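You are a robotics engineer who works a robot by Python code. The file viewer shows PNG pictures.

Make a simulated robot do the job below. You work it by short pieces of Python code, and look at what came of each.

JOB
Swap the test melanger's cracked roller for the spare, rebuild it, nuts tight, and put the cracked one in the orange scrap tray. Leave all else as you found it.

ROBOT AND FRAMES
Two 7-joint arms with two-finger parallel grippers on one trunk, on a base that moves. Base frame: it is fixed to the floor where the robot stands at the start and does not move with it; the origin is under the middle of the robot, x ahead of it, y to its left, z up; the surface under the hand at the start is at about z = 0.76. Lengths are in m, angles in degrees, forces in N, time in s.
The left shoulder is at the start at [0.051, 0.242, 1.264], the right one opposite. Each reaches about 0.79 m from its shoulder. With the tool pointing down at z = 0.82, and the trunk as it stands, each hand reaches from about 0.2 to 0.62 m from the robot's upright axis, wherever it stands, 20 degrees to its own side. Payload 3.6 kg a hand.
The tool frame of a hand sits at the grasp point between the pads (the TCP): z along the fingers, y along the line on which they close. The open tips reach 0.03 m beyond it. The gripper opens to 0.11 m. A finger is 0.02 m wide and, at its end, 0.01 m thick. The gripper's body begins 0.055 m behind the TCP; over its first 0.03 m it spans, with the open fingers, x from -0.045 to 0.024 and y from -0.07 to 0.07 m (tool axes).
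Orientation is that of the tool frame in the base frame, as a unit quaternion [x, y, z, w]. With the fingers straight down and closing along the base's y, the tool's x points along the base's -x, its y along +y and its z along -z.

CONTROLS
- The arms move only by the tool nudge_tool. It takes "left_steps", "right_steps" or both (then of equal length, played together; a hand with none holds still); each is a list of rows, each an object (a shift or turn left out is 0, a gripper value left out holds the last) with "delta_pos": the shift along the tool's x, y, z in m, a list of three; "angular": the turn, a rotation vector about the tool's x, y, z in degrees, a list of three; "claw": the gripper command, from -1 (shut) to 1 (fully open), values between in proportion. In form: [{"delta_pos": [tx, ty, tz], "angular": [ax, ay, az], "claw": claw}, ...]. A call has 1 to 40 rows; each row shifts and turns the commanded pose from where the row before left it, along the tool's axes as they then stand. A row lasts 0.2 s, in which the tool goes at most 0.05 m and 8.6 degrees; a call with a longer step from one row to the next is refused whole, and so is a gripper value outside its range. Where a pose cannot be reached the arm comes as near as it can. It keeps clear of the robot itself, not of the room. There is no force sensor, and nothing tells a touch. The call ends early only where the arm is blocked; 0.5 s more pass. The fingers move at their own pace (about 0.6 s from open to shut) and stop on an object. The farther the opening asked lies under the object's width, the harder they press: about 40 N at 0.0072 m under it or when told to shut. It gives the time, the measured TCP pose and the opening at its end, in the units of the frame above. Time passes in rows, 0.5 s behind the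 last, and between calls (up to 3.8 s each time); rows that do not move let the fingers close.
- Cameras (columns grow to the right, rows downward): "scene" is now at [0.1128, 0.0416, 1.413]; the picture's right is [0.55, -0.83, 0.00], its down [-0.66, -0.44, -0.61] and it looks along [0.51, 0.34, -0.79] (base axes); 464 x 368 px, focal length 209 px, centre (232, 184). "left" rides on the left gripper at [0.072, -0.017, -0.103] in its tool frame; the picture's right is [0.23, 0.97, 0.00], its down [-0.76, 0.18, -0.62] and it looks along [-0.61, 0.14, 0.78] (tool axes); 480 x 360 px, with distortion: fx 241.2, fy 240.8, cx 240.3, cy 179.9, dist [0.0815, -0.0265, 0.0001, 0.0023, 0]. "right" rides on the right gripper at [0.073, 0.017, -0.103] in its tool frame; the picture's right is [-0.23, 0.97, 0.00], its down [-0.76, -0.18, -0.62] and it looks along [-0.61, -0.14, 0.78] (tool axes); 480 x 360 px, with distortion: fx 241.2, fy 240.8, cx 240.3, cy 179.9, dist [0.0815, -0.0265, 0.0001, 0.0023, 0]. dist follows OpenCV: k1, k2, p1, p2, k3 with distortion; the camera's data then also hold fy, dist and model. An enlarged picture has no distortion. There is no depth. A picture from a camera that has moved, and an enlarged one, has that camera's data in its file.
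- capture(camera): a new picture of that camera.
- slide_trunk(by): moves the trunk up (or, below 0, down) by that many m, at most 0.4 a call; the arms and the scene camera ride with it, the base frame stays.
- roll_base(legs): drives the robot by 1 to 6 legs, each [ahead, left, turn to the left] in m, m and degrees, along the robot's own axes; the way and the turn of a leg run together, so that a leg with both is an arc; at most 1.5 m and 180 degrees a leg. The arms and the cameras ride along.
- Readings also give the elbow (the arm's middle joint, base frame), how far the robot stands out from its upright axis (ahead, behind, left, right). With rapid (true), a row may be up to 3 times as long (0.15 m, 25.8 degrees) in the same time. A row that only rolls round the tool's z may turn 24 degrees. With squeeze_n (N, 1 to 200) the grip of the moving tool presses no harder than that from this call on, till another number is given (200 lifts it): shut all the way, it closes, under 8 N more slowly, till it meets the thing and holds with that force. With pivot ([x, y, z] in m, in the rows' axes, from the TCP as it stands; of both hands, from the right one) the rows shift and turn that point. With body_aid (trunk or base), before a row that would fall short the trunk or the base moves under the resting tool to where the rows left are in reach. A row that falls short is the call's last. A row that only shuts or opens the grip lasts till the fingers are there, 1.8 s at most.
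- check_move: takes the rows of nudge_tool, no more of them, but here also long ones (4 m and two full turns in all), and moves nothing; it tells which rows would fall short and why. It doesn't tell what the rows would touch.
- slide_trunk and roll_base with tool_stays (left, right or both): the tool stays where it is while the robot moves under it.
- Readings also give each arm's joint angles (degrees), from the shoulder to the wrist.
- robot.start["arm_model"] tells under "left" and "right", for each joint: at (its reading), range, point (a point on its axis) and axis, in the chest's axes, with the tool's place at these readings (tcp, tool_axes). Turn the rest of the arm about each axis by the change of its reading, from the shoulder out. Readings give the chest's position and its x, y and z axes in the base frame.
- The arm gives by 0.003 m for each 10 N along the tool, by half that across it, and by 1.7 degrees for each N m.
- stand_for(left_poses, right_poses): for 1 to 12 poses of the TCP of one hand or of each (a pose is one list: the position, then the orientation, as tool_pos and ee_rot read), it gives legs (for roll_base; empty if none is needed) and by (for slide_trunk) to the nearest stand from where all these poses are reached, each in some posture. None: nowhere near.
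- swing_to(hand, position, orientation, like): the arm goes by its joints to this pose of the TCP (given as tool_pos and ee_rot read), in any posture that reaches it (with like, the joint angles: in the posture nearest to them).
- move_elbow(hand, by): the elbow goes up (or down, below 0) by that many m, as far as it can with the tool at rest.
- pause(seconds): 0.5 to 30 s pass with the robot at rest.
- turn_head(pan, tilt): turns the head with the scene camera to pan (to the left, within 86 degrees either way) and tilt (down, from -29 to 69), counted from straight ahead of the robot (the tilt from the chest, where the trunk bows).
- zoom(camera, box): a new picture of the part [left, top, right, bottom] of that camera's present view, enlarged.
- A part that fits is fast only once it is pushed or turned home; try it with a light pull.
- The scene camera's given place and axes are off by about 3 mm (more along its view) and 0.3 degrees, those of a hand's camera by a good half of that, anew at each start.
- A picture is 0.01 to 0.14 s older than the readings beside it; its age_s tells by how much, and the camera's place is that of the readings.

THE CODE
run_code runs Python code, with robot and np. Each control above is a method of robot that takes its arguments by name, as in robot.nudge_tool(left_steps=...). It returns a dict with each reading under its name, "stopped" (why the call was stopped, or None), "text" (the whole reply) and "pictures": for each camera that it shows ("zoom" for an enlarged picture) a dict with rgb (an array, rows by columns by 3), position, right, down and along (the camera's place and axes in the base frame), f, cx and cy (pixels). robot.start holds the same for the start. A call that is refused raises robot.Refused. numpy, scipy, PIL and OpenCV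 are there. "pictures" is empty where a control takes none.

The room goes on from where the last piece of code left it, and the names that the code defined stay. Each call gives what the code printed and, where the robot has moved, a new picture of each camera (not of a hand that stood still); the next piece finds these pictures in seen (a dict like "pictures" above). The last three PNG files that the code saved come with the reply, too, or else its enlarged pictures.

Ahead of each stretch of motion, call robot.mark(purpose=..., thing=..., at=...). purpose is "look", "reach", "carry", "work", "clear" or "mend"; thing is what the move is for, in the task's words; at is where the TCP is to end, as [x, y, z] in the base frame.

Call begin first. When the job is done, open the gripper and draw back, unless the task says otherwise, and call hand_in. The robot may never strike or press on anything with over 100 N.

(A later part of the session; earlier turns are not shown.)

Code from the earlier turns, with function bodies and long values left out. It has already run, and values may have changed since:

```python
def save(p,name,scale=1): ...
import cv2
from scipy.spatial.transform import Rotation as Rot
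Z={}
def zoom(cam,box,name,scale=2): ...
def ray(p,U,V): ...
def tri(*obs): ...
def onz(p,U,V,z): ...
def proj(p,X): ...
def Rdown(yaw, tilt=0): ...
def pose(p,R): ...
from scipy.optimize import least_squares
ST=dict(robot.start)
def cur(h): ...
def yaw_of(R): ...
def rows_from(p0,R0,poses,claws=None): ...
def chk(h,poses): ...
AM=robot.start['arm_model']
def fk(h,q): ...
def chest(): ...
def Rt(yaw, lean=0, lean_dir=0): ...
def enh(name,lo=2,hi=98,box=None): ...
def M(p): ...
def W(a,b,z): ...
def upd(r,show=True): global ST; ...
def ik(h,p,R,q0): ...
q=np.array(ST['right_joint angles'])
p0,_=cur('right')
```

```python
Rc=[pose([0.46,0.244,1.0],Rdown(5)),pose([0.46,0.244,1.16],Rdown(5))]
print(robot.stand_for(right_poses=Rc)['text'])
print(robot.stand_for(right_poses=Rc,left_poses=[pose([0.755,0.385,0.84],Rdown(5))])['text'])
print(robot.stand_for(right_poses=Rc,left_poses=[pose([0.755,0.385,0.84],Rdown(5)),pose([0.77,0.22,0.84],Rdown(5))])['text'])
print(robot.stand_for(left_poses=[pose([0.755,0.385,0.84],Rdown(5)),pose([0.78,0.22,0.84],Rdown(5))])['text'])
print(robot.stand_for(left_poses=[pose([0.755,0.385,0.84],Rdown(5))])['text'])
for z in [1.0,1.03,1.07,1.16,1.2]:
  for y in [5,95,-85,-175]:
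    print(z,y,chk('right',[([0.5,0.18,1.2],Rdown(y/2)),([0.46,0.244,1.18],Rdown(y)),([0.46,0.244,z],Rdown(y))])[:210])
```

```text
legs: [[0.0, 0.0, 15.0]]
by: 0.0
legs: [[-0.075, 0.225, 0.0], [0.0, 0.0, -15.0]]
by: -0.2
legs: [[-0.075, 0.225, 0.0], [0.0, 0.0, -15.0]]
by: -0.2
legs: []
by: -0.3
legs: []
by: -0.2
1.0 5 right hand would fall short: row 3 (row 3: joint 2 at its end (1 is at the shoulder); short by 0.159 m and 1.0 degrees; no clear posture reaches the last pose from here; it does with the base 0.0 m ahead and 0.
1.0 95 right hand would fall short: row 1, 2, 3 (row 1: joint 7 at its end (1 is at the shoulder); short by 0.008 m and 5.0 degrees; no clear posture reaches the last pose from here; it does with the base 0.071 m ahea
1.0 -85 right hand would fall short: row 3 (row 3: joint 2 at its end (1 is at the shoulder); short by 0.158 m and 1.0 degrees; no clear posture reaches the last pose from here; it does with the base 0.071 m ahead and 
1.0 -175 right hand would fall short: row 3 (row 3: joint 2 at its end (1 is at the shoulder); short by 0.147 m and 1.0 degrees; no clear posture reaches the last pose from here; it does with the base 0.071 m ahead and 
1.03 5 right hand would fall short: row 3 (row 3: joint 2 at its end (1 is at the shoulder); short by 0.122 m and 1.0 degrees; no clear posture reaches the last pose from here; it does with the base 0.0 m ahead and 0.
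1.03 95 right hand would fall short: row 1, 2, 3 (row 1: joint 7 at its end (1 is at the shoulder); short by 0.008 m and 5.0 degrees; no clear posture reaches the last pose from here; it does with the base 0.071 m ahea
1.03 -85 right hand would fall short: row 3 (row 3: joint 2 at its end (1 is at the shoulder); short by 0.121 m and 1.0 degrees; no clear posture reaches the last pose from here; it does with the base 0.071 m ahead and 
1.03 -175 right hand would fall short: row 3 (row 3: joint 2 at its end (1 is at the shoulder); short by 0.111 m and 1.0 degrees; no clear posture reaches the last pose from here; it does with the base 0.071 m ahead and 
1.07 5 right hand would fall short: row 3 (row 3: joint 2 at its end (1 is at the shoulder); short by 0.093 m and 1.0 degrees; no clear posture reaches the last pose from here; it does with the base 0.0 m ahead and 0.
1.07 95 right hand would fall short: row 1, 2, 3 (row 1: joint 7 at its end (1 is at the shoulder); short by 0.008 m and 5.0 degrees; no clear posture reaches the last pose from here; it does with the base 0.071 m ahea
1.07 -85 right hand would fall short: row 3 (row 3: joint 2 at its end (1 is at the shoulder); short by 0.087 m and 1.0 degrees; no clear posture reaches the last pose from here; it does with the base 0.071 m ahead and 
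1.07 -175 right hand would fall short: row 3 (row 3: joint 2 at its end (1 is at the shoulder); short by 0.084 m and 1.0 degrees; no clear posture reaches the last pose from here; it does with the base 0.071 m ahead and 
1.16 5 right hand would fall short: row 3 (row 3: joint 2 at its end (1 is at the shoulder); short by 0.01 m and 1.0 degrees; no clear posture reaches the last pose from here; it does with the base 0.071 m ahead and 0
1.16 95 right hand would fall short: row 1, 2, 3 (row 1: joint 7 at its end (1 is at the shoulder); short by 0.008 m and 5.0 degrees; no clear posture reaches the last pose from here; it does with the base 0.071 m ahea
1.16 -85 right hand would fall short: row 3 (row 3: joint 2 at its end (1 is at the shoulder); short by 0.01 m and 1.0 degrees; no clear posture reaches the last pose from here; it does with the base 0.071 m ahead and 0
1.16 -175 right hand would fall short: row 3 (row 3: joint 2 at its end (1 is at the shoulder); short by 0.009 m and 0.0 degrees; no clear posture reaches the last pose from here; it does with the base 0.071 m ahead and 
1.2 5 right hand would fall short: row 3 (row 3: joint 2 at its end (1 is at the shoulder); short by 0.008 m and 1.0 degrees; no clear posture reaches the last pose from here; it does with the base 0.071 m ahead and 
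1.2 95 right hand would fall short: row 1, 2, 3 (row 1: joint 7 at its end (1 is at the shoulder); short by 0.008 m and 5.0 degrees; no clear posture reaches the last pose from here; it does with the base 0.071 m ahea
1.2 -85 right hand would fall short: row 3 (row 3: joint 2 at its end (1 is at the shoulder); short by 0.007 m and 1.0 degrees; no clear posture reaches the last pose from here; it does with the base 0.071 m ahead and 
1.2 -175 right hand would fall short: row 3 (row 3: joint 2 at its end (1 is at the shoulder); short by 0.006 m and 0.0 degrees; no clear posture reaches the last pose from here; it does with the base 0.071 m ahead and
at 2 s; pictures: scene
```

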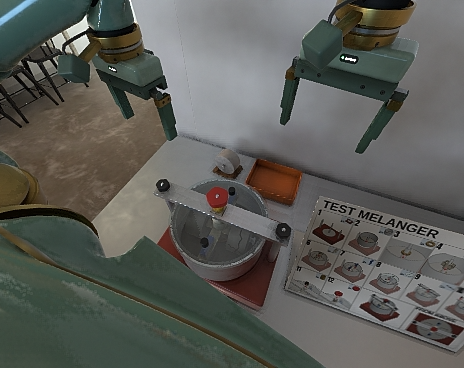

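```python
def seg(p0,y0,p1,y1,n):
    return [(np.array(p0)+(np.array(p1)-np.array(p0))*s,Rdown(y0+(y1-y0)*s)) for s in np.linspace(0,1,n+1)[1:]]
p0,_=cur('left');c=[0.46,0.2436,1.07];ch=[0.46,0.2436,1.13]
for y in [-227,-263,-280,-299]:
    print(y,chk('left',seg(p0,-6,ch,y,8)+seg(ch,y,c,y,1)+seg(c,y,c,50,8))[:300])
for y in [50,60,70,80,90]:
    print(y,chk('left',seg(p0,-6,ch,0,2)+seg(ch,0,c,0,1)+seg(c,0,c,y,3))[:200])
print('right lean')
pr,_=cur('right')
for lean in [15,25,35]:
  for y in [-85,-265]:
    R=Rt(y,lean,94.7)
    ps=seg(pr,-6,[0.48,0.12,1.2],y,6)+[([0.46,0.244,1.18],R),([0.46,0.244,1.12],R),([0.46,0.244,1.06],R),([0.46,0.244,1.0],R)]
    print(lean,y,chk('right',ps)[:200])
for p in [[0.755,0.385,0.835],[0.78,0.22,0.835]]:
    print(chk('left',[([p[0],p[1],1.1],Rdown(5)),(p,Rdown(5))]))
```

```text
-227 every row is in reach
-263 every row is in reach
-280 every row is in reach
-299 every row is in reach
50 every row is in reach
60 every row is in reach
70 every row is in reach
80 left hand would fall short: row 6 (row 6: joint 3, 4, 7 at its end (1 is at the shoulder); short by 0.002 m and 9.0 degrees; another posture of the arm reaches the last pose; with body_aid the robot l
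90 left hand would fall short: row 6 (row 6: joint 3, 4, 7 at its end (1 is at the shoulder); short by 0.002 m and 19.0 degrees; another posture of the arm reaches the last pose; with body_aid the robot 
right lean
15 -85 every row is in reach
15 -265 every row is in reach
25 -85 every row is in reach
25 -265 every row is in reach
35 -85 every row is in reach
35 -265 every row is in reach
every row is in reach
left hand would fall short: row 2 (row 2: the arm is stretched; short by 0.033 m and 0.0 degrees; the last pose is in reach with the trunk moved by -0.1 m; with body_aid the robot looks for a place from which the rows are in reach)
at 2 s; pictures: scene
```

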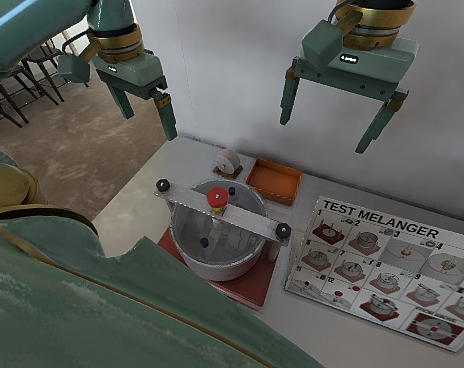

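```python
from scipy.spatial import ConvexHull
def mask_red(p):
    hsv=cv2.cvtColor(p['rgb'],cv2.COLOR_RGB2HSV);m=((hsv[...,0]<8)|(hsv[...,0]>170))&(hsv[...,1]>140)&(hsv[...,2]>40)
    n,l,st,_=cv2.connectedComponentsWithStats(cv2.morphologyEx(m.astype(np.uint8),cv2.MORPH_OPEN,np.ones((3,3))))
    return l==1+np.argmax(st[1:,4])
ang=np.radians(np.arange(0,360,5));DIRS=np.c_[np.cos(ang),np.sin(ang)]
def supp(P): return (P@DIRS.T).max(0)
def shape(n,h0,a,b,ph):
    t=np.radians(np.arange(0,360,2.));h=h0+a*np.cos(n*(t-ph))+b*np.cos(2*n*(t-ph));dh=-a*n*np.sin(n*(t-ph))-2*n*b*np.sin(2*n*(t-ph))
    return np.c_[h*np.cos(t)-dh*np.sin(t),h*np.sin(t)+dh*np.cos(t)]
def rpoly(n,Rv,rr,ph):
    t=ph+np.arange(n)*2*np.pi/n;V=np.c_[np.cos(t),np.sin(t)]*(Rv-rr);u=np.radians(np.arange(0,360,10.))
    return (V[:,None]+rr*np.c_[np.cos(u),np.sin(u)][None]).reshape(-1,2)
obs={'s5':(737,337),'r2':(511,355),'s1':(786,283)}
sup={}
for k in obs:
    m=mask_red(Z[k]);v,u=np.nonzero(m);sup[k]=supp(np.c_[u+.5,v+.5]*2)+0.7
def res(x):
    out=[]
    for k,uv in obs.items():
        c=onz(k,*uv,1.0565);P=rpoly(5,x[0],x[1],x[2])+c[:2]
        P3=np.r_[np.c_[P,np.full(len(P),x[3])],np.c_[P,np.full(len(P),x[4])]]
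        out.append(supp(proj(k,P3))-sup[k])
    return np.concatenate(out)
s=least_squares(res,[0.024,0.008,np.radians(187),1.055,1.04],x_scale=[.001,.001,.02,.001,.001]);print(s.x,np.degrees(s.x[2]),np.abs(s.fun).mean())
print('spring width',np.linalg.norm(onz('s1',727,440,1.015)-onz('s1',833,440,1.015)))
print('bar top',tri(('s5',33,304),('l6',770,68),('l2',791,138),('s1',141,281)),'bar back corner',M(onz('l6',735,667,1.002)),M(onz('l6',770,68,1.002)))
for pt in [(535,160),(715,300),(706,525),(530,624),(355,500),(352,275)]:
    d=onz('l6',*pt,1.018)-onz('l6',532,405,1.018);print(np.linalg.norm(d).round(4),np.degrees(np.arctan2(d[1],d[0])).round(1))
print(np.linalg.norm(onz('l6',346,400,1.016)-onz('l6',718,410,1.016)), 'hole',np.linalg.norm(onz('l6',480,405,1.019)-onz('l6',586,405,1.019)))
```

```text
[0.02350495 0.01284723 3.20501655 1.0557558  1.0437891 ] 183.6339215291482 1.3389952337472393
spring width 0.02371349826575575
bar top (array([0.4257, 0.4065, 1.0027]), array([0.0015, 0.0006, 0.0013, 0.0004])) bar back corner [0.0219 0.165  1.002 ] [-0.0218  0.165   1.002 ]
0.0164 -175.1
0.0162 123.7
0.0163 65.8
0.0159 5.1
0.0161 -58.2
0.0165 -115.2
0.02996080773276982 hole 0.008459314393022659
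at 2 s; pictures: none, as the robot has not moved
```

```python
from scipy.interpolate import PchipInterpolator
CMD={h:cur(h) for h in ['left','right']}
PAR={h:np.r_[cur(h)[0],yaw_of(cur(h)[1]),0,0] for h in ['left','right']}   # x,y,z,yaw(unwrapped),tilt about base x, tilt about base y
CL={'left':1.0,'right':1.0}
def claw_of(gap): return float(np.clip(2*gap/0.11-1,-1,1))
def R_of(v): return Rot.from_rotvec([v[4],v[5],0],degrees=True)*Rdown(v[3])
def wp(p,yaw,tx=0,ty=0): return np.r_[p,yaw,tx,ty].astype(float)
def dense(h,wps,vmax,wmax):
    V=np.array([PAR[h]]+[np.array(w,float) for w in wps])
    d=np.maximum(np.linalg.norm(np.diff(V[:,:3],axis=0),axis=1)/vmax,np.linalg.norm(np.diff(V[:,3:],axis=0),axis=1)/wmax)+1e-6
    t=np.r_[0,np.cumsum(d)]
    if len(V)==2: D=V[0]+np.linspace(0,1,600)[:,None]*(V[1]-V[0]);tt=np.linspace(0,t[-1],600)
    else: tt=np.linspace(0,t[-1],600);D=PchipInterpolator(t,V,axis=0)(tt)
    c=np.maximum(np.linalg.norm(np.diff(D[:,:3],axis=0),axis=1)/vmax,np.linalg.norm(np.diff(D[:,3:],axis=0),axis=1)/wmax)+1e-9
    return D,np.r_[0,np.cumsum(c)]
def profile(n):
    w=np.ones(n)
    if n>=3: w[0]=0.55;w[-1]=0.45
    if n>=6: w[-2]=0.8;w[-1]=0.35
    return w
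def plan(paths,gaps={},v=0.045,w=8.4,nmin=1,gap_from=0.0):
    DD={h:dense(h,wps,v,w) for h,wps in paths.items()}
    L=max(c[-1] for D,c in DD.values());n=nmin
    while profile(n).sum()<L-1e-6: n+=1
    s=np.cumsum(profile(n))/profile(n).sum();out={}
    for h,(D,c) in DD.items():
        Vs=np.array([[np.interp(x*c[-1],c,D[:,j]) for j in range(6)] for x in s]);Vs[-1]=D[-1]
        cl=[None]*n
        if h in gaps: cl[min(n-1,int(gap_from*n))]=claw_of(gaps[h])
        out[h]=(Vs,cl)
    return out
def torows(h,Vs,cl,start=None):
    p0,R0=CMD[h] if start is None else start
    return rows_from(p0,R0,[(v[:3],R_of(v)) for v in Vs],cl)
def check(pl):
    a={}
    for h,(Vs,cl) in pl.items():
        k=int(np.ceil(len(Vs)/40));idx=list(range(len(Vs)-1,-1,-k))[::-1]
        a[h+'_steps']=torows(h,Vs[idx],None)
    return robot.check_move(**a)['text']
def execute(pl,show=True,**kw):
    n=len(next(iter(pl.values()))[0]);k=int(np.ceil(n/40));m=int(np.ceil(n/k))
    for i in range(0,n,m):
        a={h+'_steps':torows(h,Vs[i:i+m],cl[i:i+m]) for h,(Vs,cl) in pl.items()}
        r=robot.nudge_tool(**a,**kw);upd(r,False)
        for h,(Vs,cl) in pl.items():
            PAR[h]=Vs[i:i+m][-1].copy();CMD[h]=(PAR[h][:3].copy(),R_of(PAR[h]))
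        if r['stopped']: print('STOPPED',r['stopped']);print(r['text']);break
    if show: report(list(pl))
    return r
def err(h):
    p,R=cur(h);return (p-CMD[h][0])*1000,(R*CMD[h][1].inv()).as_rotvec(degrees=True)
def report(hs=('left','right')):
    for h in hs:
        e,a=err(h);print('t',ST['clock'],h,'pos',cur(h)[0].round(4),'cmd',PAR[h].round(4),'err mm',e.round(1),'deg',a.round(1),'gap',ST[h+'_finger_gap'],'q',ST[h+'_joint angles'])
def go(paths,gaps={},v=0.045,w=8.4,nmin=1,gap_from=0.0,show=True,**kw):
    pl=plan(paths,gaps,v,w,nmin,gap_from);t=check(pl)
    if 'every row is in reach' not in t or 'short' in t: raise RuntimeError(t)
    return execute(pl,show,**kw)
def mark(purpose,thing,at): robot.mark(purpose=purpose,thing=thing,at=[float(x) for x in at[:3]])
np.set_printoptions(suppress=True,linewidth=200)
CS=np.array([0.4598,0.2436]);LS=np.array([0.4486,0.3905]);RS=np.array([0.4720,0.0962])
mark('reach','red knob nut',[*CS,1.075])
r=go({'left':[wp([0.47,0.33,1.165],-130),wp([*CS,1.115],-265.3)],'right':[wp([0.53,-0.03,1.21],-110),wp([0.49,-0.07,1.15],-235)]},gaps={'left':0.07,'right':0.055})
```

```text
t 9.3 left pos [0.4594 0.2413 1.1128] cmd [   0.4598    0.2436    1.115  -265.3       0.        0.    ] err mm [-0.4 -2.3 -2.2] deg [-0.2 -0.2 -0.1] gap 0.0699 q [78.8, 52.7, -62.5, 141.8, 145.7, -135.2, -121.4]
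t 9.3 right pos [ 0.4913 -0.0682  1.1492] cmd [   0.49   -0.07    1.15 -235.      0.      0.  ] err mm [ 1.3  1.8 -0.8] deg [ 0.1 -0.3 -0.2] gap 0.055 q [108.5, 34.4, -90.0, 121.4, -112.4, 110.3, 100.5]
at 9 s; pictures: scene, right, left
```

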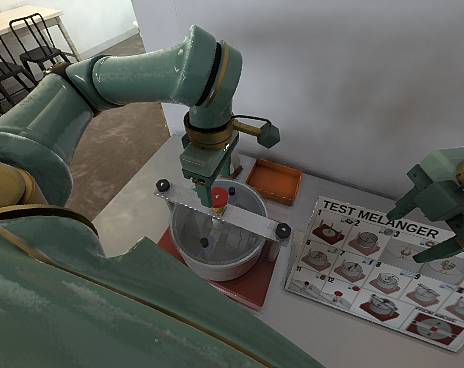

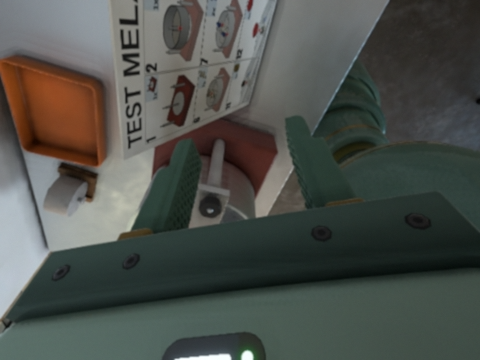

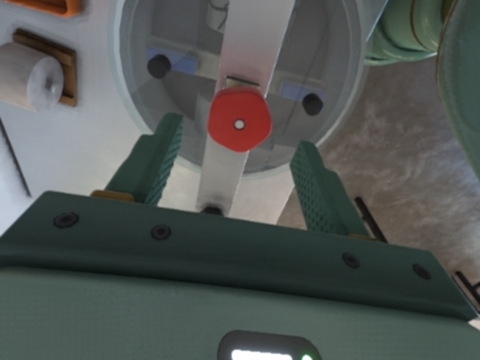

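```python
def zoomat(cam,X,half,name):
    p=dict(robot.capture(camera=cam)['pictures'][cam]);u,v=proj(p,X);H,Wd=p['rgb'].shape[:2];hv=half*H/Wd
    u=np.clip(u,half,Wd-half);v=np.clip(v,hv,H-hv)
    q=zoom(cam,[u-half,v-hv,u+half,v+hv],name)
    return q
_zoom=zoom
def zoom(cam,box,name,scale=2):
    p=_zoom(cam,box,name,scale);p['cam']=cam
    if cam!='scene': p['tool']=cur(cam);p['cmd']=CMD[cam];p['gap']=ST[cam+'_finger_gap']
    return p
def totool(name,X):
    p,R=Z[name]['tool'];return R.inv().apply(np.array(X)-p).round(4)
zoomat('left',[*CS,1.056],45,'l8');print(proj('l8',[*CS,1.0565]))
zoom('left',[140,80,340,230],'l9')
zoom('scene',[170,110,290,220],'s7')
p,R=cur('left');print('cam in tool',totool('l8',Z['l8']['position']))
for sy in [-1,1]:
    for sx in [-1,1]: print(sx,sy,proj('l9',p+R.apply([sx*0.01,sy*0.035,0.03])))
```

```text
[479.57894892 358.2928047 ]
cam in tool [ 0.0713 -0.0154 -0.103 ]
-1 -1 [192.43066829 287.48892947]
1 -1 [205.15770104 143.1393946 ]
-1 1 [703.67917027 389.06803513]
1 1 [757.32265421 262.68131986]
at 9 s; pictures: l8.png, l9.png, s7.png
```

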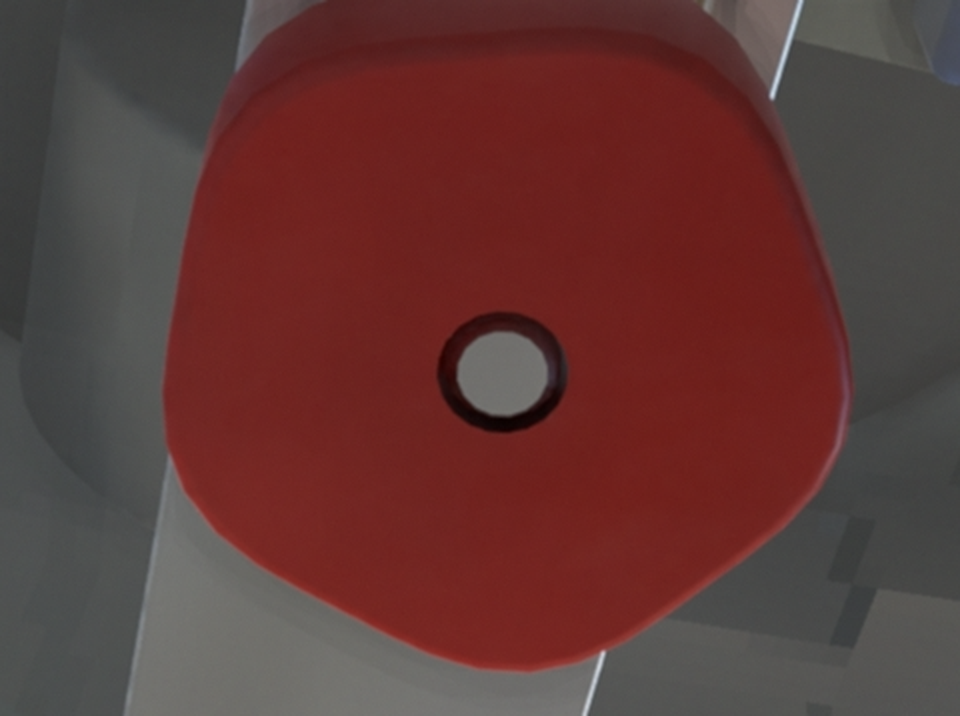

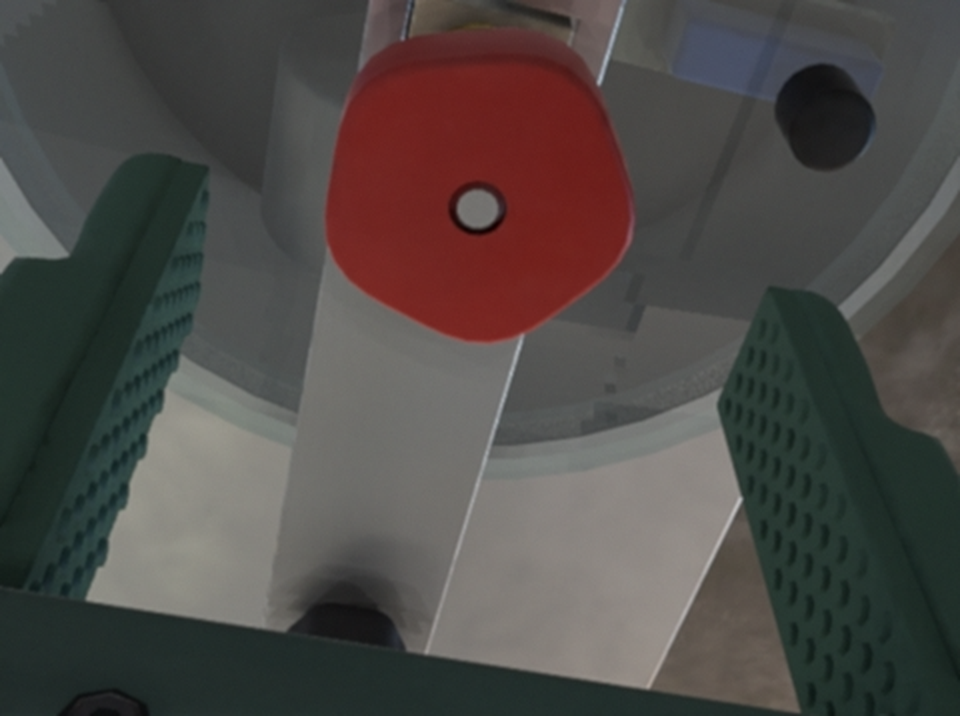

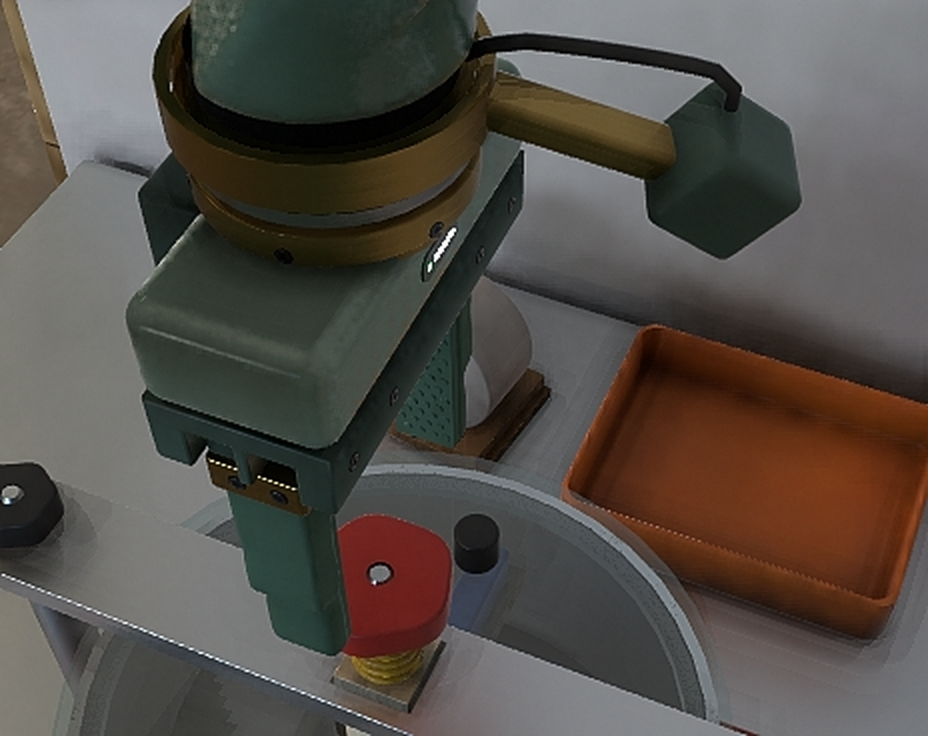

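```python
X=onz('l8',502,374,1.0565);print('stud',X,'tool',totool('l8',X))
zt=cur('left')[0][2]-0.03
for uv in [(209,166),(196,310),(770,288),(718,404)]:
    print(totool('l9',onz('l9',*uv,zt)))
print(tri(('l8',502,374),('l5',308,203),('l1',741,443)))
print(tri(('l8',502,374),('s7',379,574)))
```

```text
stud [0.458  0.2442 1.0565] tool [-0.0032  0.0013  0.0563]
[ 0.0071 -0.0344  0.0301]
[-0.0133 -0.0343  0.0301]
[0.007  0.038  0.0299]
[-0.0119  0.0378  0.0299]
(array([0.4585, 0.2436, 1.0576]), array([0.0004, 0.0011, 0.001 ]))
(array([0.4585, 0.2428, 1.06  ]), array([0.0001, 0.0001]))
at 9 s; pictures: none, as the robot has not moved
```

```python
def sync(h,g=1.0):
    e,a=err(h);PAR[h][:3]+=g*e/1000;CMD[h]=(PAR[h][:3].copy(),CMD[h][1])
sync('left',0.9);sync('right',0.9)
CS=np.array([0.4590,0.2436])
r=go({'left':[wp([*CS,1.072],-265.3)]},v=0.02)
zoom('left',[140,100,340,250],'l10');print(proj('l10',[*CS,1.0572]))
```

```text
t 10.6 left pos [0.4581 0.2446 1.0723] cmd [   0.459     0.2436    1.072  -265.3       0.        0.    ] err mm [-0.9  1.   0.3] deg [-0.2 -0.2  0.1] gap 0.0699 q [69.1, 53.2, -62.0, 142.6, 135.6, -134.2, -124.5]
[480.08754725 238.81062729]
at 11 s; pictures: scene, left, l10.png
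```

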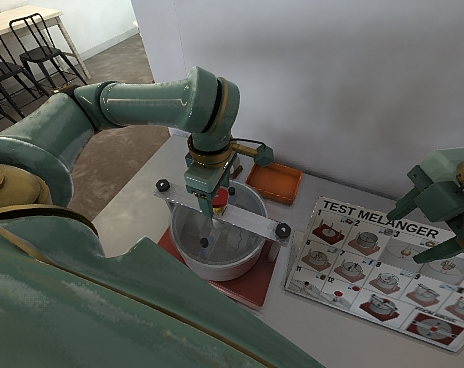

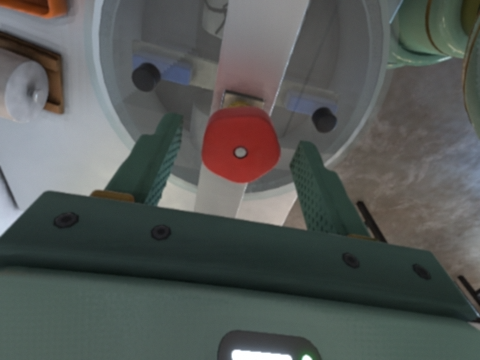

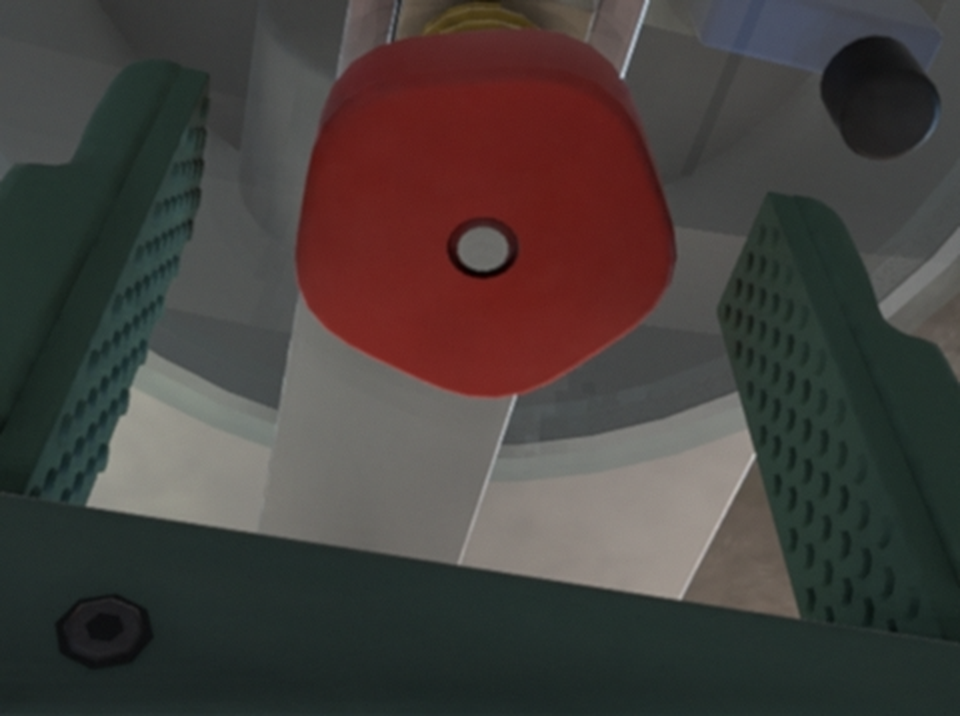

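```python
def grip(gaps,show=True,**kw):
    r=robot.nudge_tool(**{h+'_steps':[{'claw':claw_of(g)}] for h,g in gaps.items()},**kw);upd(r,False)
    if r['stopped']: print('STOPPED',r['stopped'])
    if show: report(list(gaps))
    return r
def roll(degs,step=22,pre=None,post=None,dz={},show=True,**kw):
    # pure rolls about the (vertical) tool axis; degs: dict hand -> yaw change (ccw from above positive)
    L=max(abs(d) for d in degs.values())/step;n=1
    while profile(n).sum()<L-1e-6:n+=1
    w=profile(n)/profile(n).sum();a={}
    for h,d in degs.items():
        rows=[{'angular':[0,0,float(-d*x)]} for x in w]
        if dz:
            for row,x in zip(rows,w): row['delta_pos']=[0,0,float(-dz.get(h,0)*x)]
        if pre is not None: rows=[{'claw':claw_of(pre[h])}]+rows
        if post is not None: rows=rows+[{'claw':claw_of(post[h])}]
        a[h+'_steps']=rows
    r=robot.nudge_tool(**a,**kw);upd(r,False)
    for h,d in degs.items():
        PAR[h][3]+=d;PAR[h][2]+=dz.get(h,0);CMD[h]=(PAR[h][:3].copy(),R_of(PAR[h]))
    if r['stopped']: print('STOPPED',r['stopped']);print(r['text'])
    if show: report(list(degs))
    return r
mark('work','red knob nut',[*CS,1.072])
grip({'left':0})
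zoom('left',[190,115,290,190],'k0')
roll({'left':144},step=18)
zoom('left',[190,115,290,190],'k1')
zoomat('scene',[*CS,1.04],39,'s8')
```

```text
t 11.5 left pos [0.459  0.2447 1.0732] cmd [   0.459     0.2436    1.072  -265.3       0.        0.    ] err mm [0.  1.1 1.2] deg [ 0.  -0.2  0.1] gap 0.0449 q [69.3, 53.1, -62.4, 142.7, 135.5, -134.3, -124.1]
t 13.9 left pos [0.4581 0.2408 1.0742] cmd [   0.459     0.2436    1.072  -121.3       0.        0.    ] err mm [-0.9 -2.8  2.2] deg [-0.1  0.1  0.2] gap 0.0449 q [91.5, 56.2, -86.8, 142.2, 125.8, -111.9, 7.2]
at 14 s; pictures: scene, left, k0.png, k1.png, s8.png
```

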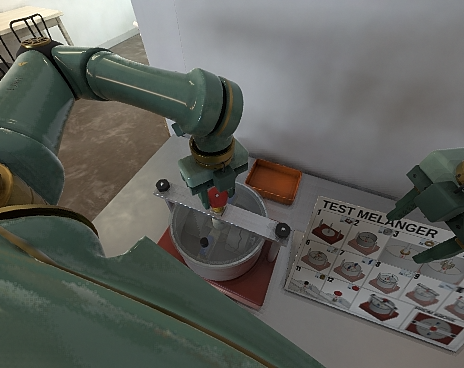

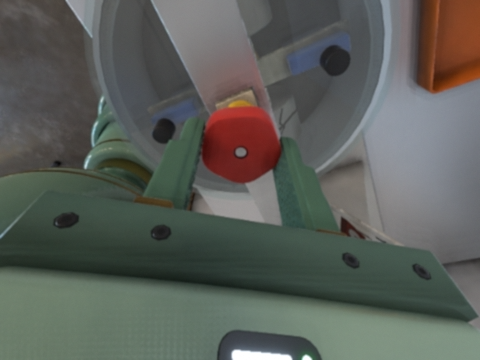

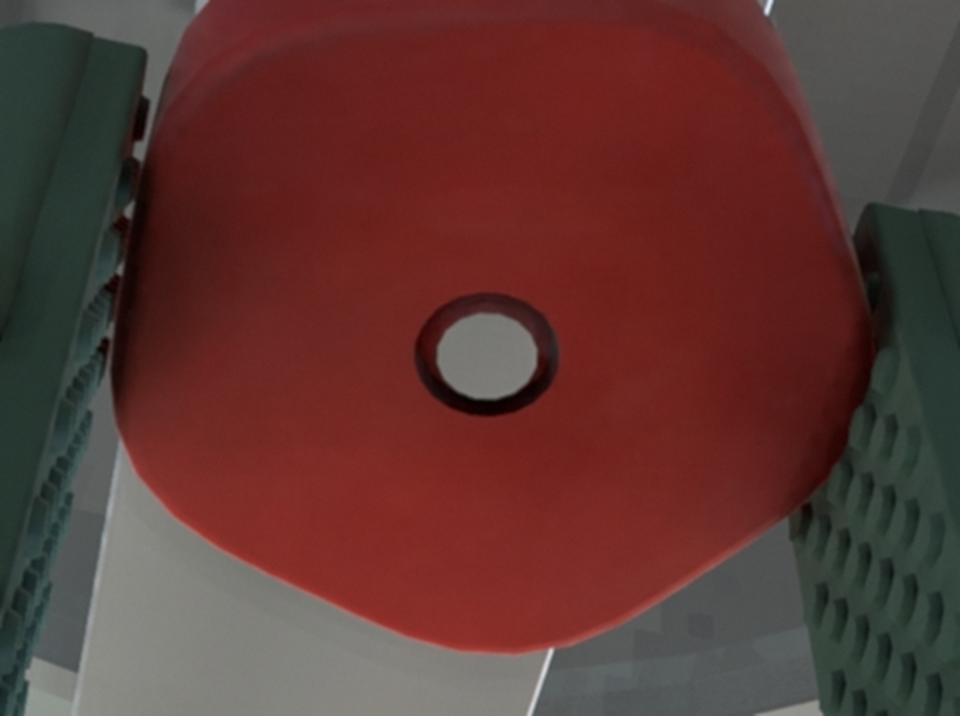

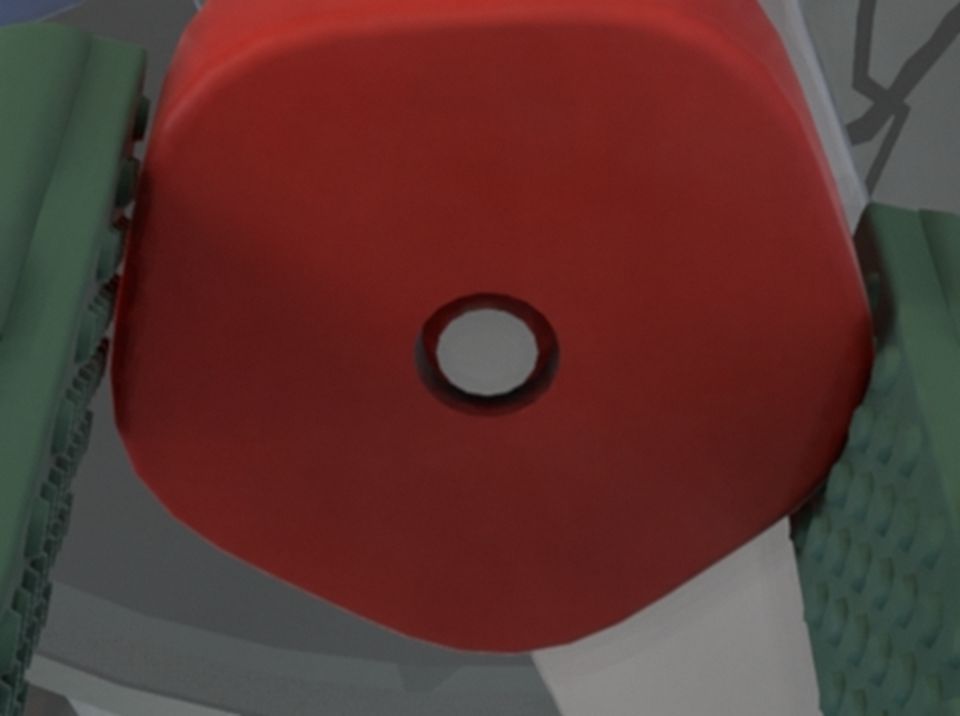

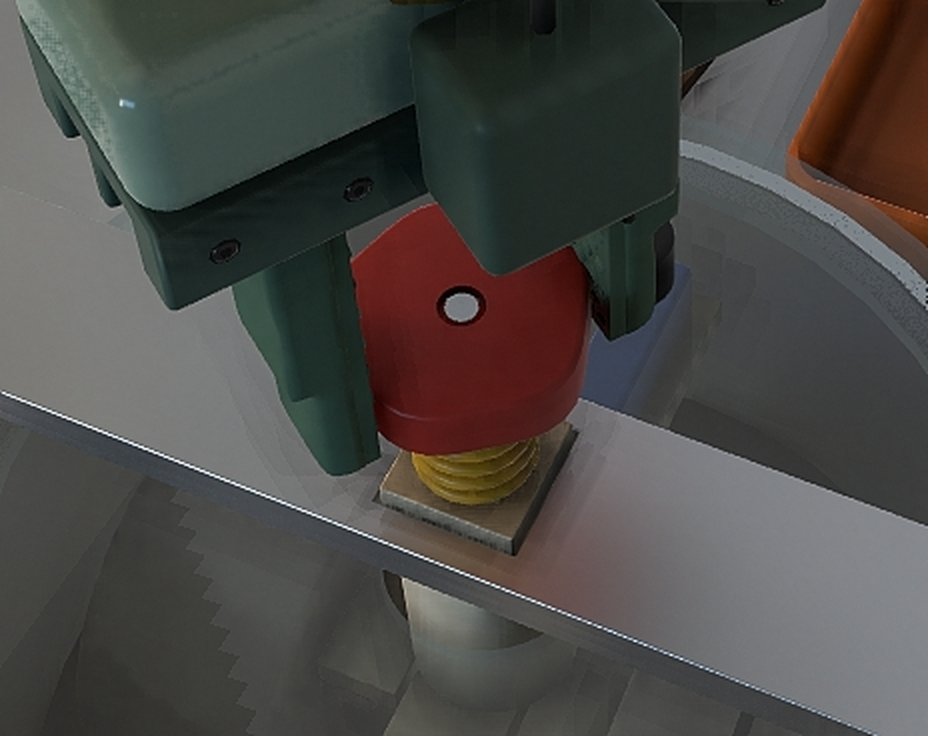

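```python
def ax(h):
    R=CMD[h][1];return R.apply([1,0,0]),R.apply([0,1,0])
def stroke_rows(h,d,step=22,piv=None):
    L=abs(d)/step;n=1
    while profile(n).sum()<L-1e-6:n+=1
    w=profile(n)/profile(n).sum()
    return [{'angular':[0,0,float(-d*x)]} for x in w]
def integrate(h,rows,piv=None):
    p,R=CMD[h];pv=np.zeros(3) if piv is None else np.array(piv,float);yaw=PAR[h][3]
    P=p+R.apply(pv)
    for r_ in rows:
        P=P+R.apply(r_.get('delta_pos',[0,0,0]));a=r_.get('angular',[0,0,0]);R=R*Rot.from_rotvec(a,degrees=True);yaw-=a[2]
    PAR[h][:3]=P-R.apply(pv);PAR[h][3]=yaw;CMD[h]=(PAR[h][:3].copy(),R_of(PAR[h]))
def send(rows,piv=None,show=True,**kw):
    a={h+'_steps':v for h,v in rows.items()}
    if piv is not None: a['pivot']=[float(x) for x in piv]
    r=robot.nudge_tool(**a,**kw);upd(r,False)
    for h,v in rows.items(): integrate(h,v,piv)
    if r['stopped']: print('STOPPED',r['stopped']);print(r['text'])
    if show: report(list(rows))
    return r
def shift_row(h,dbase,R=None):
    R=CMD[h][1] if R is None else R
    return {'delta_pos':[float(x) for x in R.inv().apply(dbase)]}
rows=[shift_row('left',[-0.0007,-0.0026,0.0025])]+stroke_rows('left',153.3,step=20)
r=send({'left':rows},piv=[0.002,-0.0005,0])
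zoom('left',[190,115,290,190],'k2')
zoomat('scene',[*CS,1.04],39,'s9')
```

```text
t 16.2 left pos [0.4618 0.2437 1.0734] cmd [ 0.4603  0.2445  1.0745 32.      0.      0.    ] err mm [ 1.5 -0.8 -1.1] deg [-0.1 -0.1  0.4] gap 0.0449 q [110.8, 55.3, -107.9, 142.1, 120.8, -95.8, 152.5]
at 16 s; pictures: scene, left, k2.png, s9.png
```

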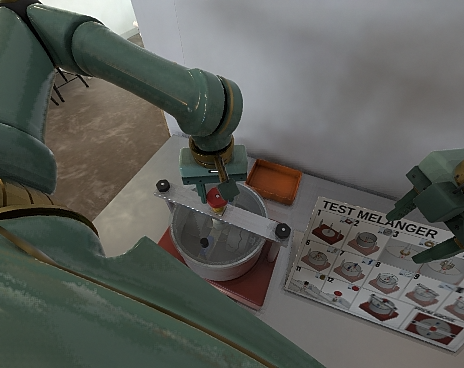

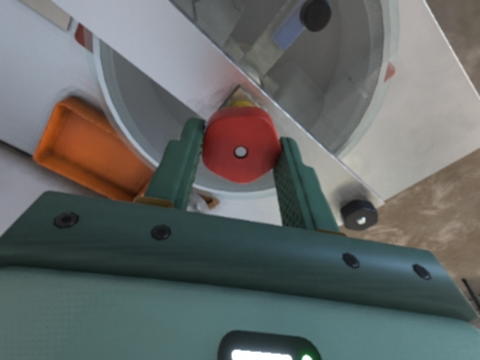

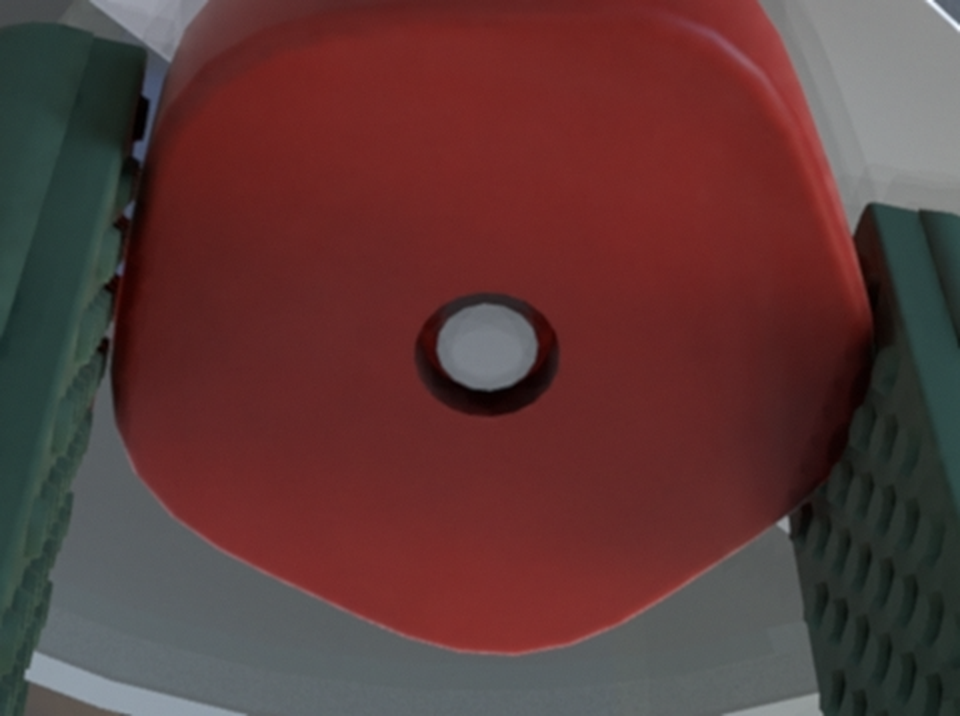

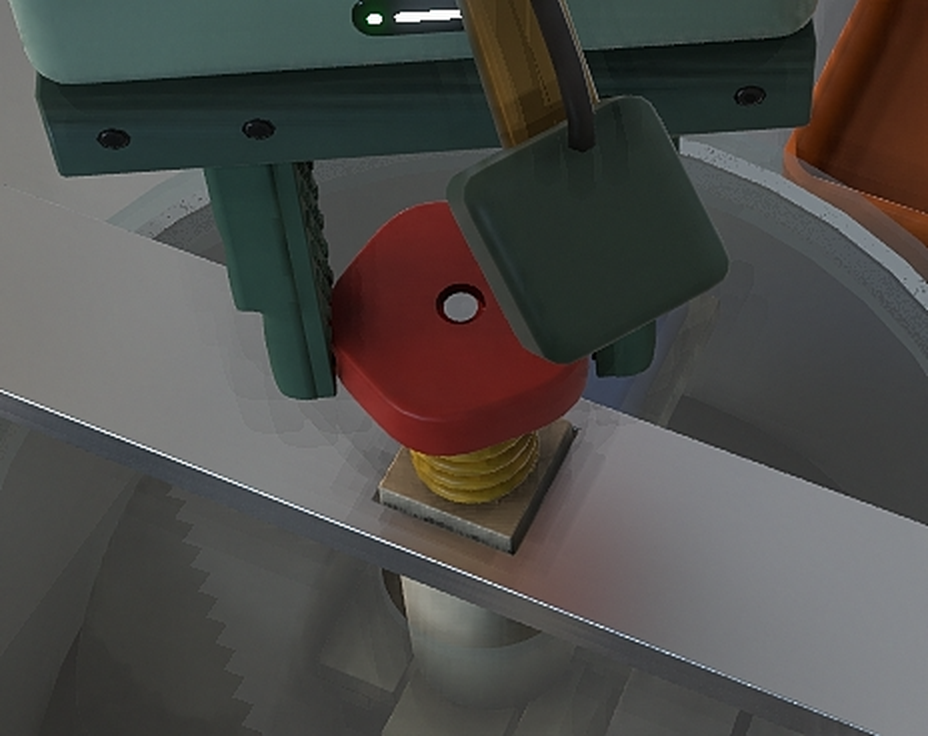

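```python
def fit_axis(data):
    A=[];b=[]
    for p,y in data:
        R=Rdown(y).as_matrix()[:2,:2];A+= [[1,0,-R[0,0],-R[0,1]],[0,1,-R[1,0],-R[1,1]]];b+=list(p[:2])
    x=np.linalg.lstsq(np.array(A),np.array(b),rcond=None)[0];return x.round(4),(np.array(A)@x-b).round(4)
print(fit_axis([((0.459,0.2447),94.7),((0.4581,0.2408),-121.3),((0.4618,0.2437),32)]))
print('apparent',totool('k0',onz('k0',487,354,1.0565)))
TURN={'red':297.3}
def roll_rows(d,first_shift=None,step=23):
    # roll by d (ccw +); first row is slow and may carry a small shift (tool axes)
    sg=np.sign(d);a0=8.3;rest=abs(d)-a0;n=int(np.ceil(rest/step+0.5));w=np.ones(n);w[-1]=0.5;w=w/w.sum()*rest
    rows=[{'angular':[0,0,float(-sg*a0)]}]+[{'angular':[0,0,float(-sg*x)]} for x in w]
    if first_shift is not None: rows[0]['delta_pos']=[float(x) for x in first_shift]
    return rows
def cycle_rows(h,axis_xy,zgrip,d,gap_open,lift,piv=(0,0,0),back=None):
    p,R=CMD[h];P=p+R.apply(piv);sh=R.inv().apply(np.r_[axis_xy,zgrip]-P)
    return [{'claw':claw_of(gap_open)}]+roll_rows(-d if back is None else back,sh)+[{'claw':-1.0}]+roll_rows(d,[0,0,-lift])
CS=np.array([0.4593,0.2430])
par=-1  # stud's side in tool y at the present grip
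def red_cycle():
    global par
    par=-par;piv=[0,0.001*par,0]
    zg=1.073+TURN['red']/360*0.00125
    r=send({'left':cycle_rows('left',CS,zg,324,0.060,0.002,piv)},piv=piv);TURN['red']+=324
    print('turned',TURN['red'],'expected rise mm',round(TURN['red']/360*1.25,2))
red_cycle()
zoom('left',[190,115,290,190],'k3')
zoomat('scene',[*CS,1.04],39,'s10')
```

```text
(array([0.4594, 0.2426, 0.0023, 0.0001]), array([ 0.0003,  0.0002,  0.    , -0.0002, -0.0004,  0.    ]))
apparent [0.0007 0.0002 0.0167]
t 24.3 left pos [0.4599 0.2421 1.0762] cmd [ 0.4598  0.2422  1.076  32.      0.      0.    ] err mm [ 0.1 -0.1  0.2] deg [0.3 0.1 0.3] gap 0.0449 q [113.2, 54.5, -108.6, 142.2, 122.6, -95.6, 152.7]
turned 621.3 expected rise mm 2.16
at 24 s; pictures: scene, k3.png, s10.png
```

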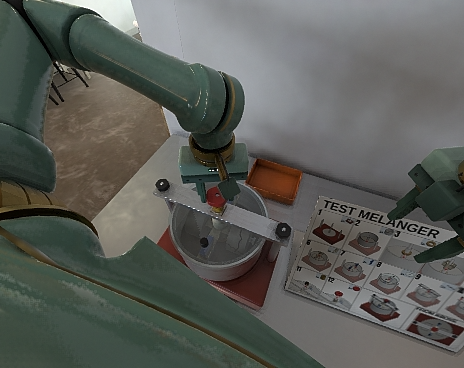

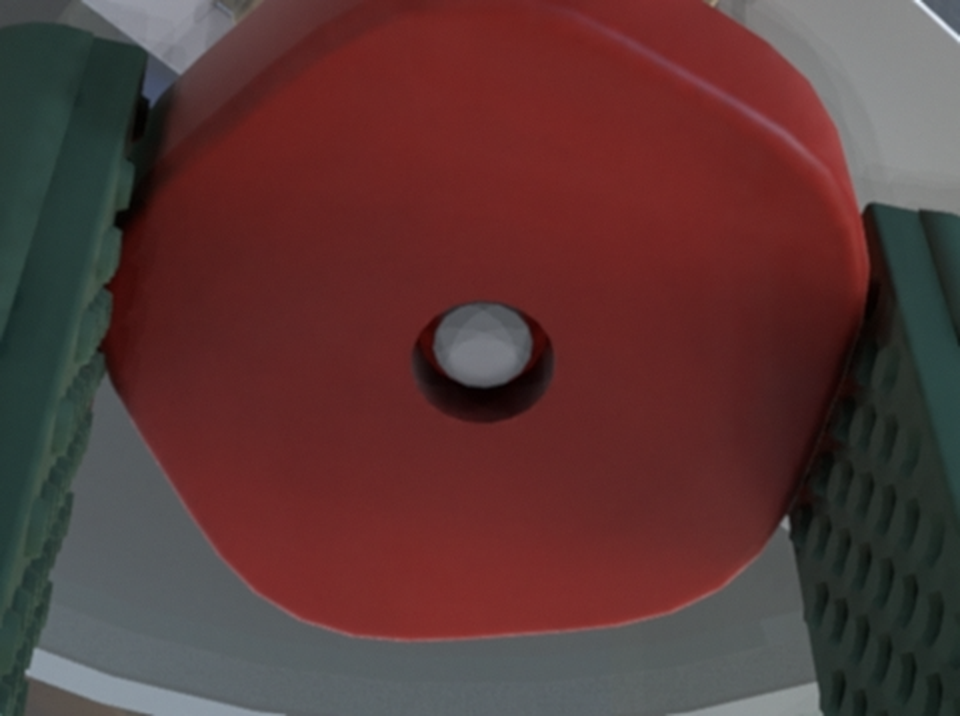

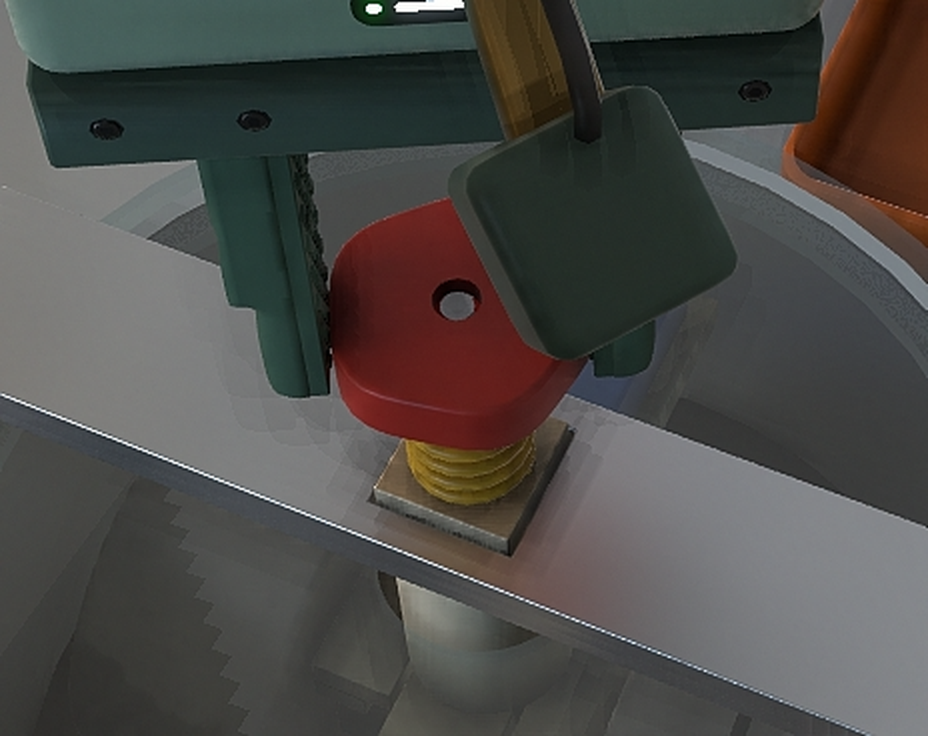

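```python
CS=np.array([0.4594,0.2428])
def red_cycle():
    zg=1.0725+TURN['red']/360*0.00125
    r=send({'left':cycle_rows('left',CS,zg,324,0.060,0.0025)});TURN['red']+=324
    print('turned',TURN['red'],'expected rise mm',round(TURN['red']/360*1.25,2))
red_cycle()
zoom('left',[190,115,290,190],'k4')
zoomat('scene',[*CS,1.04],39,'s11')
```

```text
t 32.4 left pos [0.4609 0.2445 1.0772] cmd [ 0.4594  0.2428  1.0772 32.      0.      0.    ] err mm [1.5 1.7 0. ] deg [0. 0. 0.] gap 0.045 q [114.8, 54.6, -110.8, 142.3, 121.6, -93.7, 151.2]
turned 945.3 expected rise mm 3.28
at 32 s; pictures: scene, k4.png, s11.png
```

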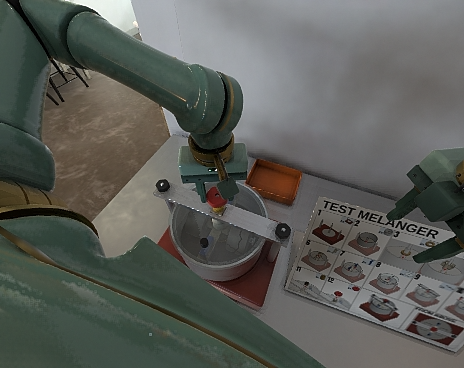

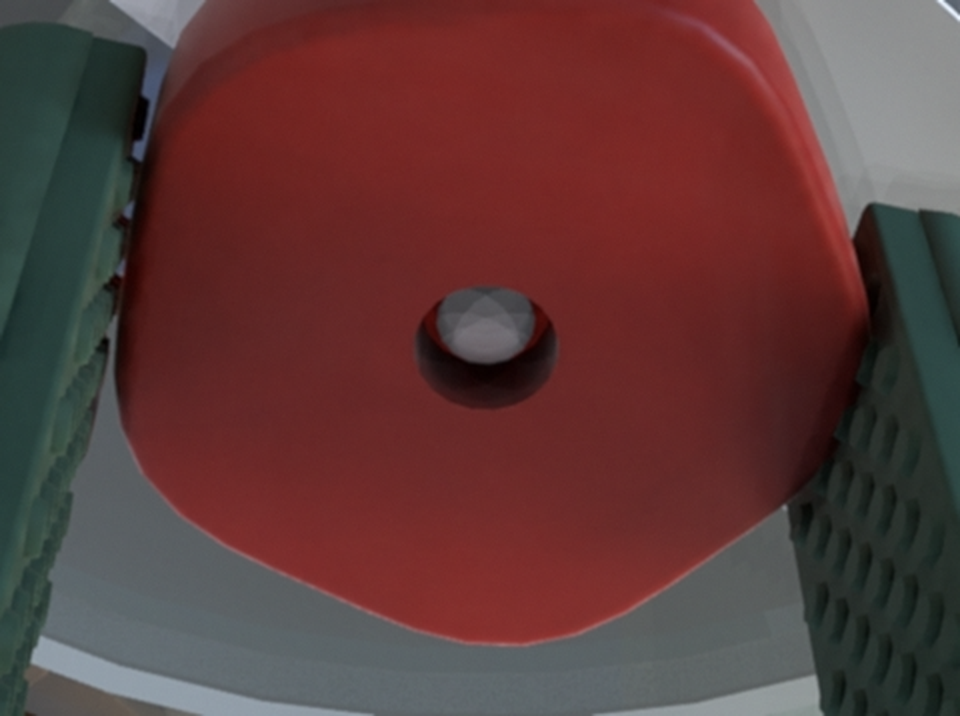

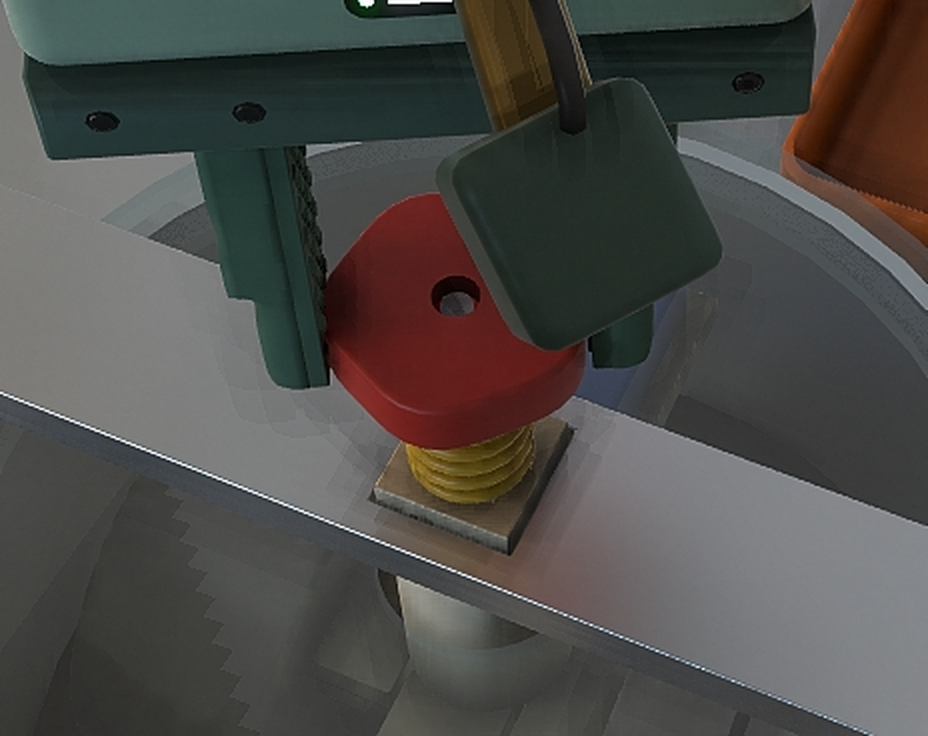

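```python
red_cycle()
zoom('left',[190,115,290,190],'k5')
zoomat('scene',[*CS,1.04],39,'s12')
```

```text
t 40.4 left pos [0.4605 0.2442 1.0773] cmd [ 0.4594  0.2428  1.0783 32.      0.      0.    ] err mm [ 1.1  1.4 -1. ] deg [0.2 0.2 0.3] gap 0.045 q [116.3, 54.3, -111.5, 142.2, 122.5, -93.3, 151.1]
turned 1269.3 expected rise mm 4.41
at 40 s; pictures: scene, k5.png, s12.png
```

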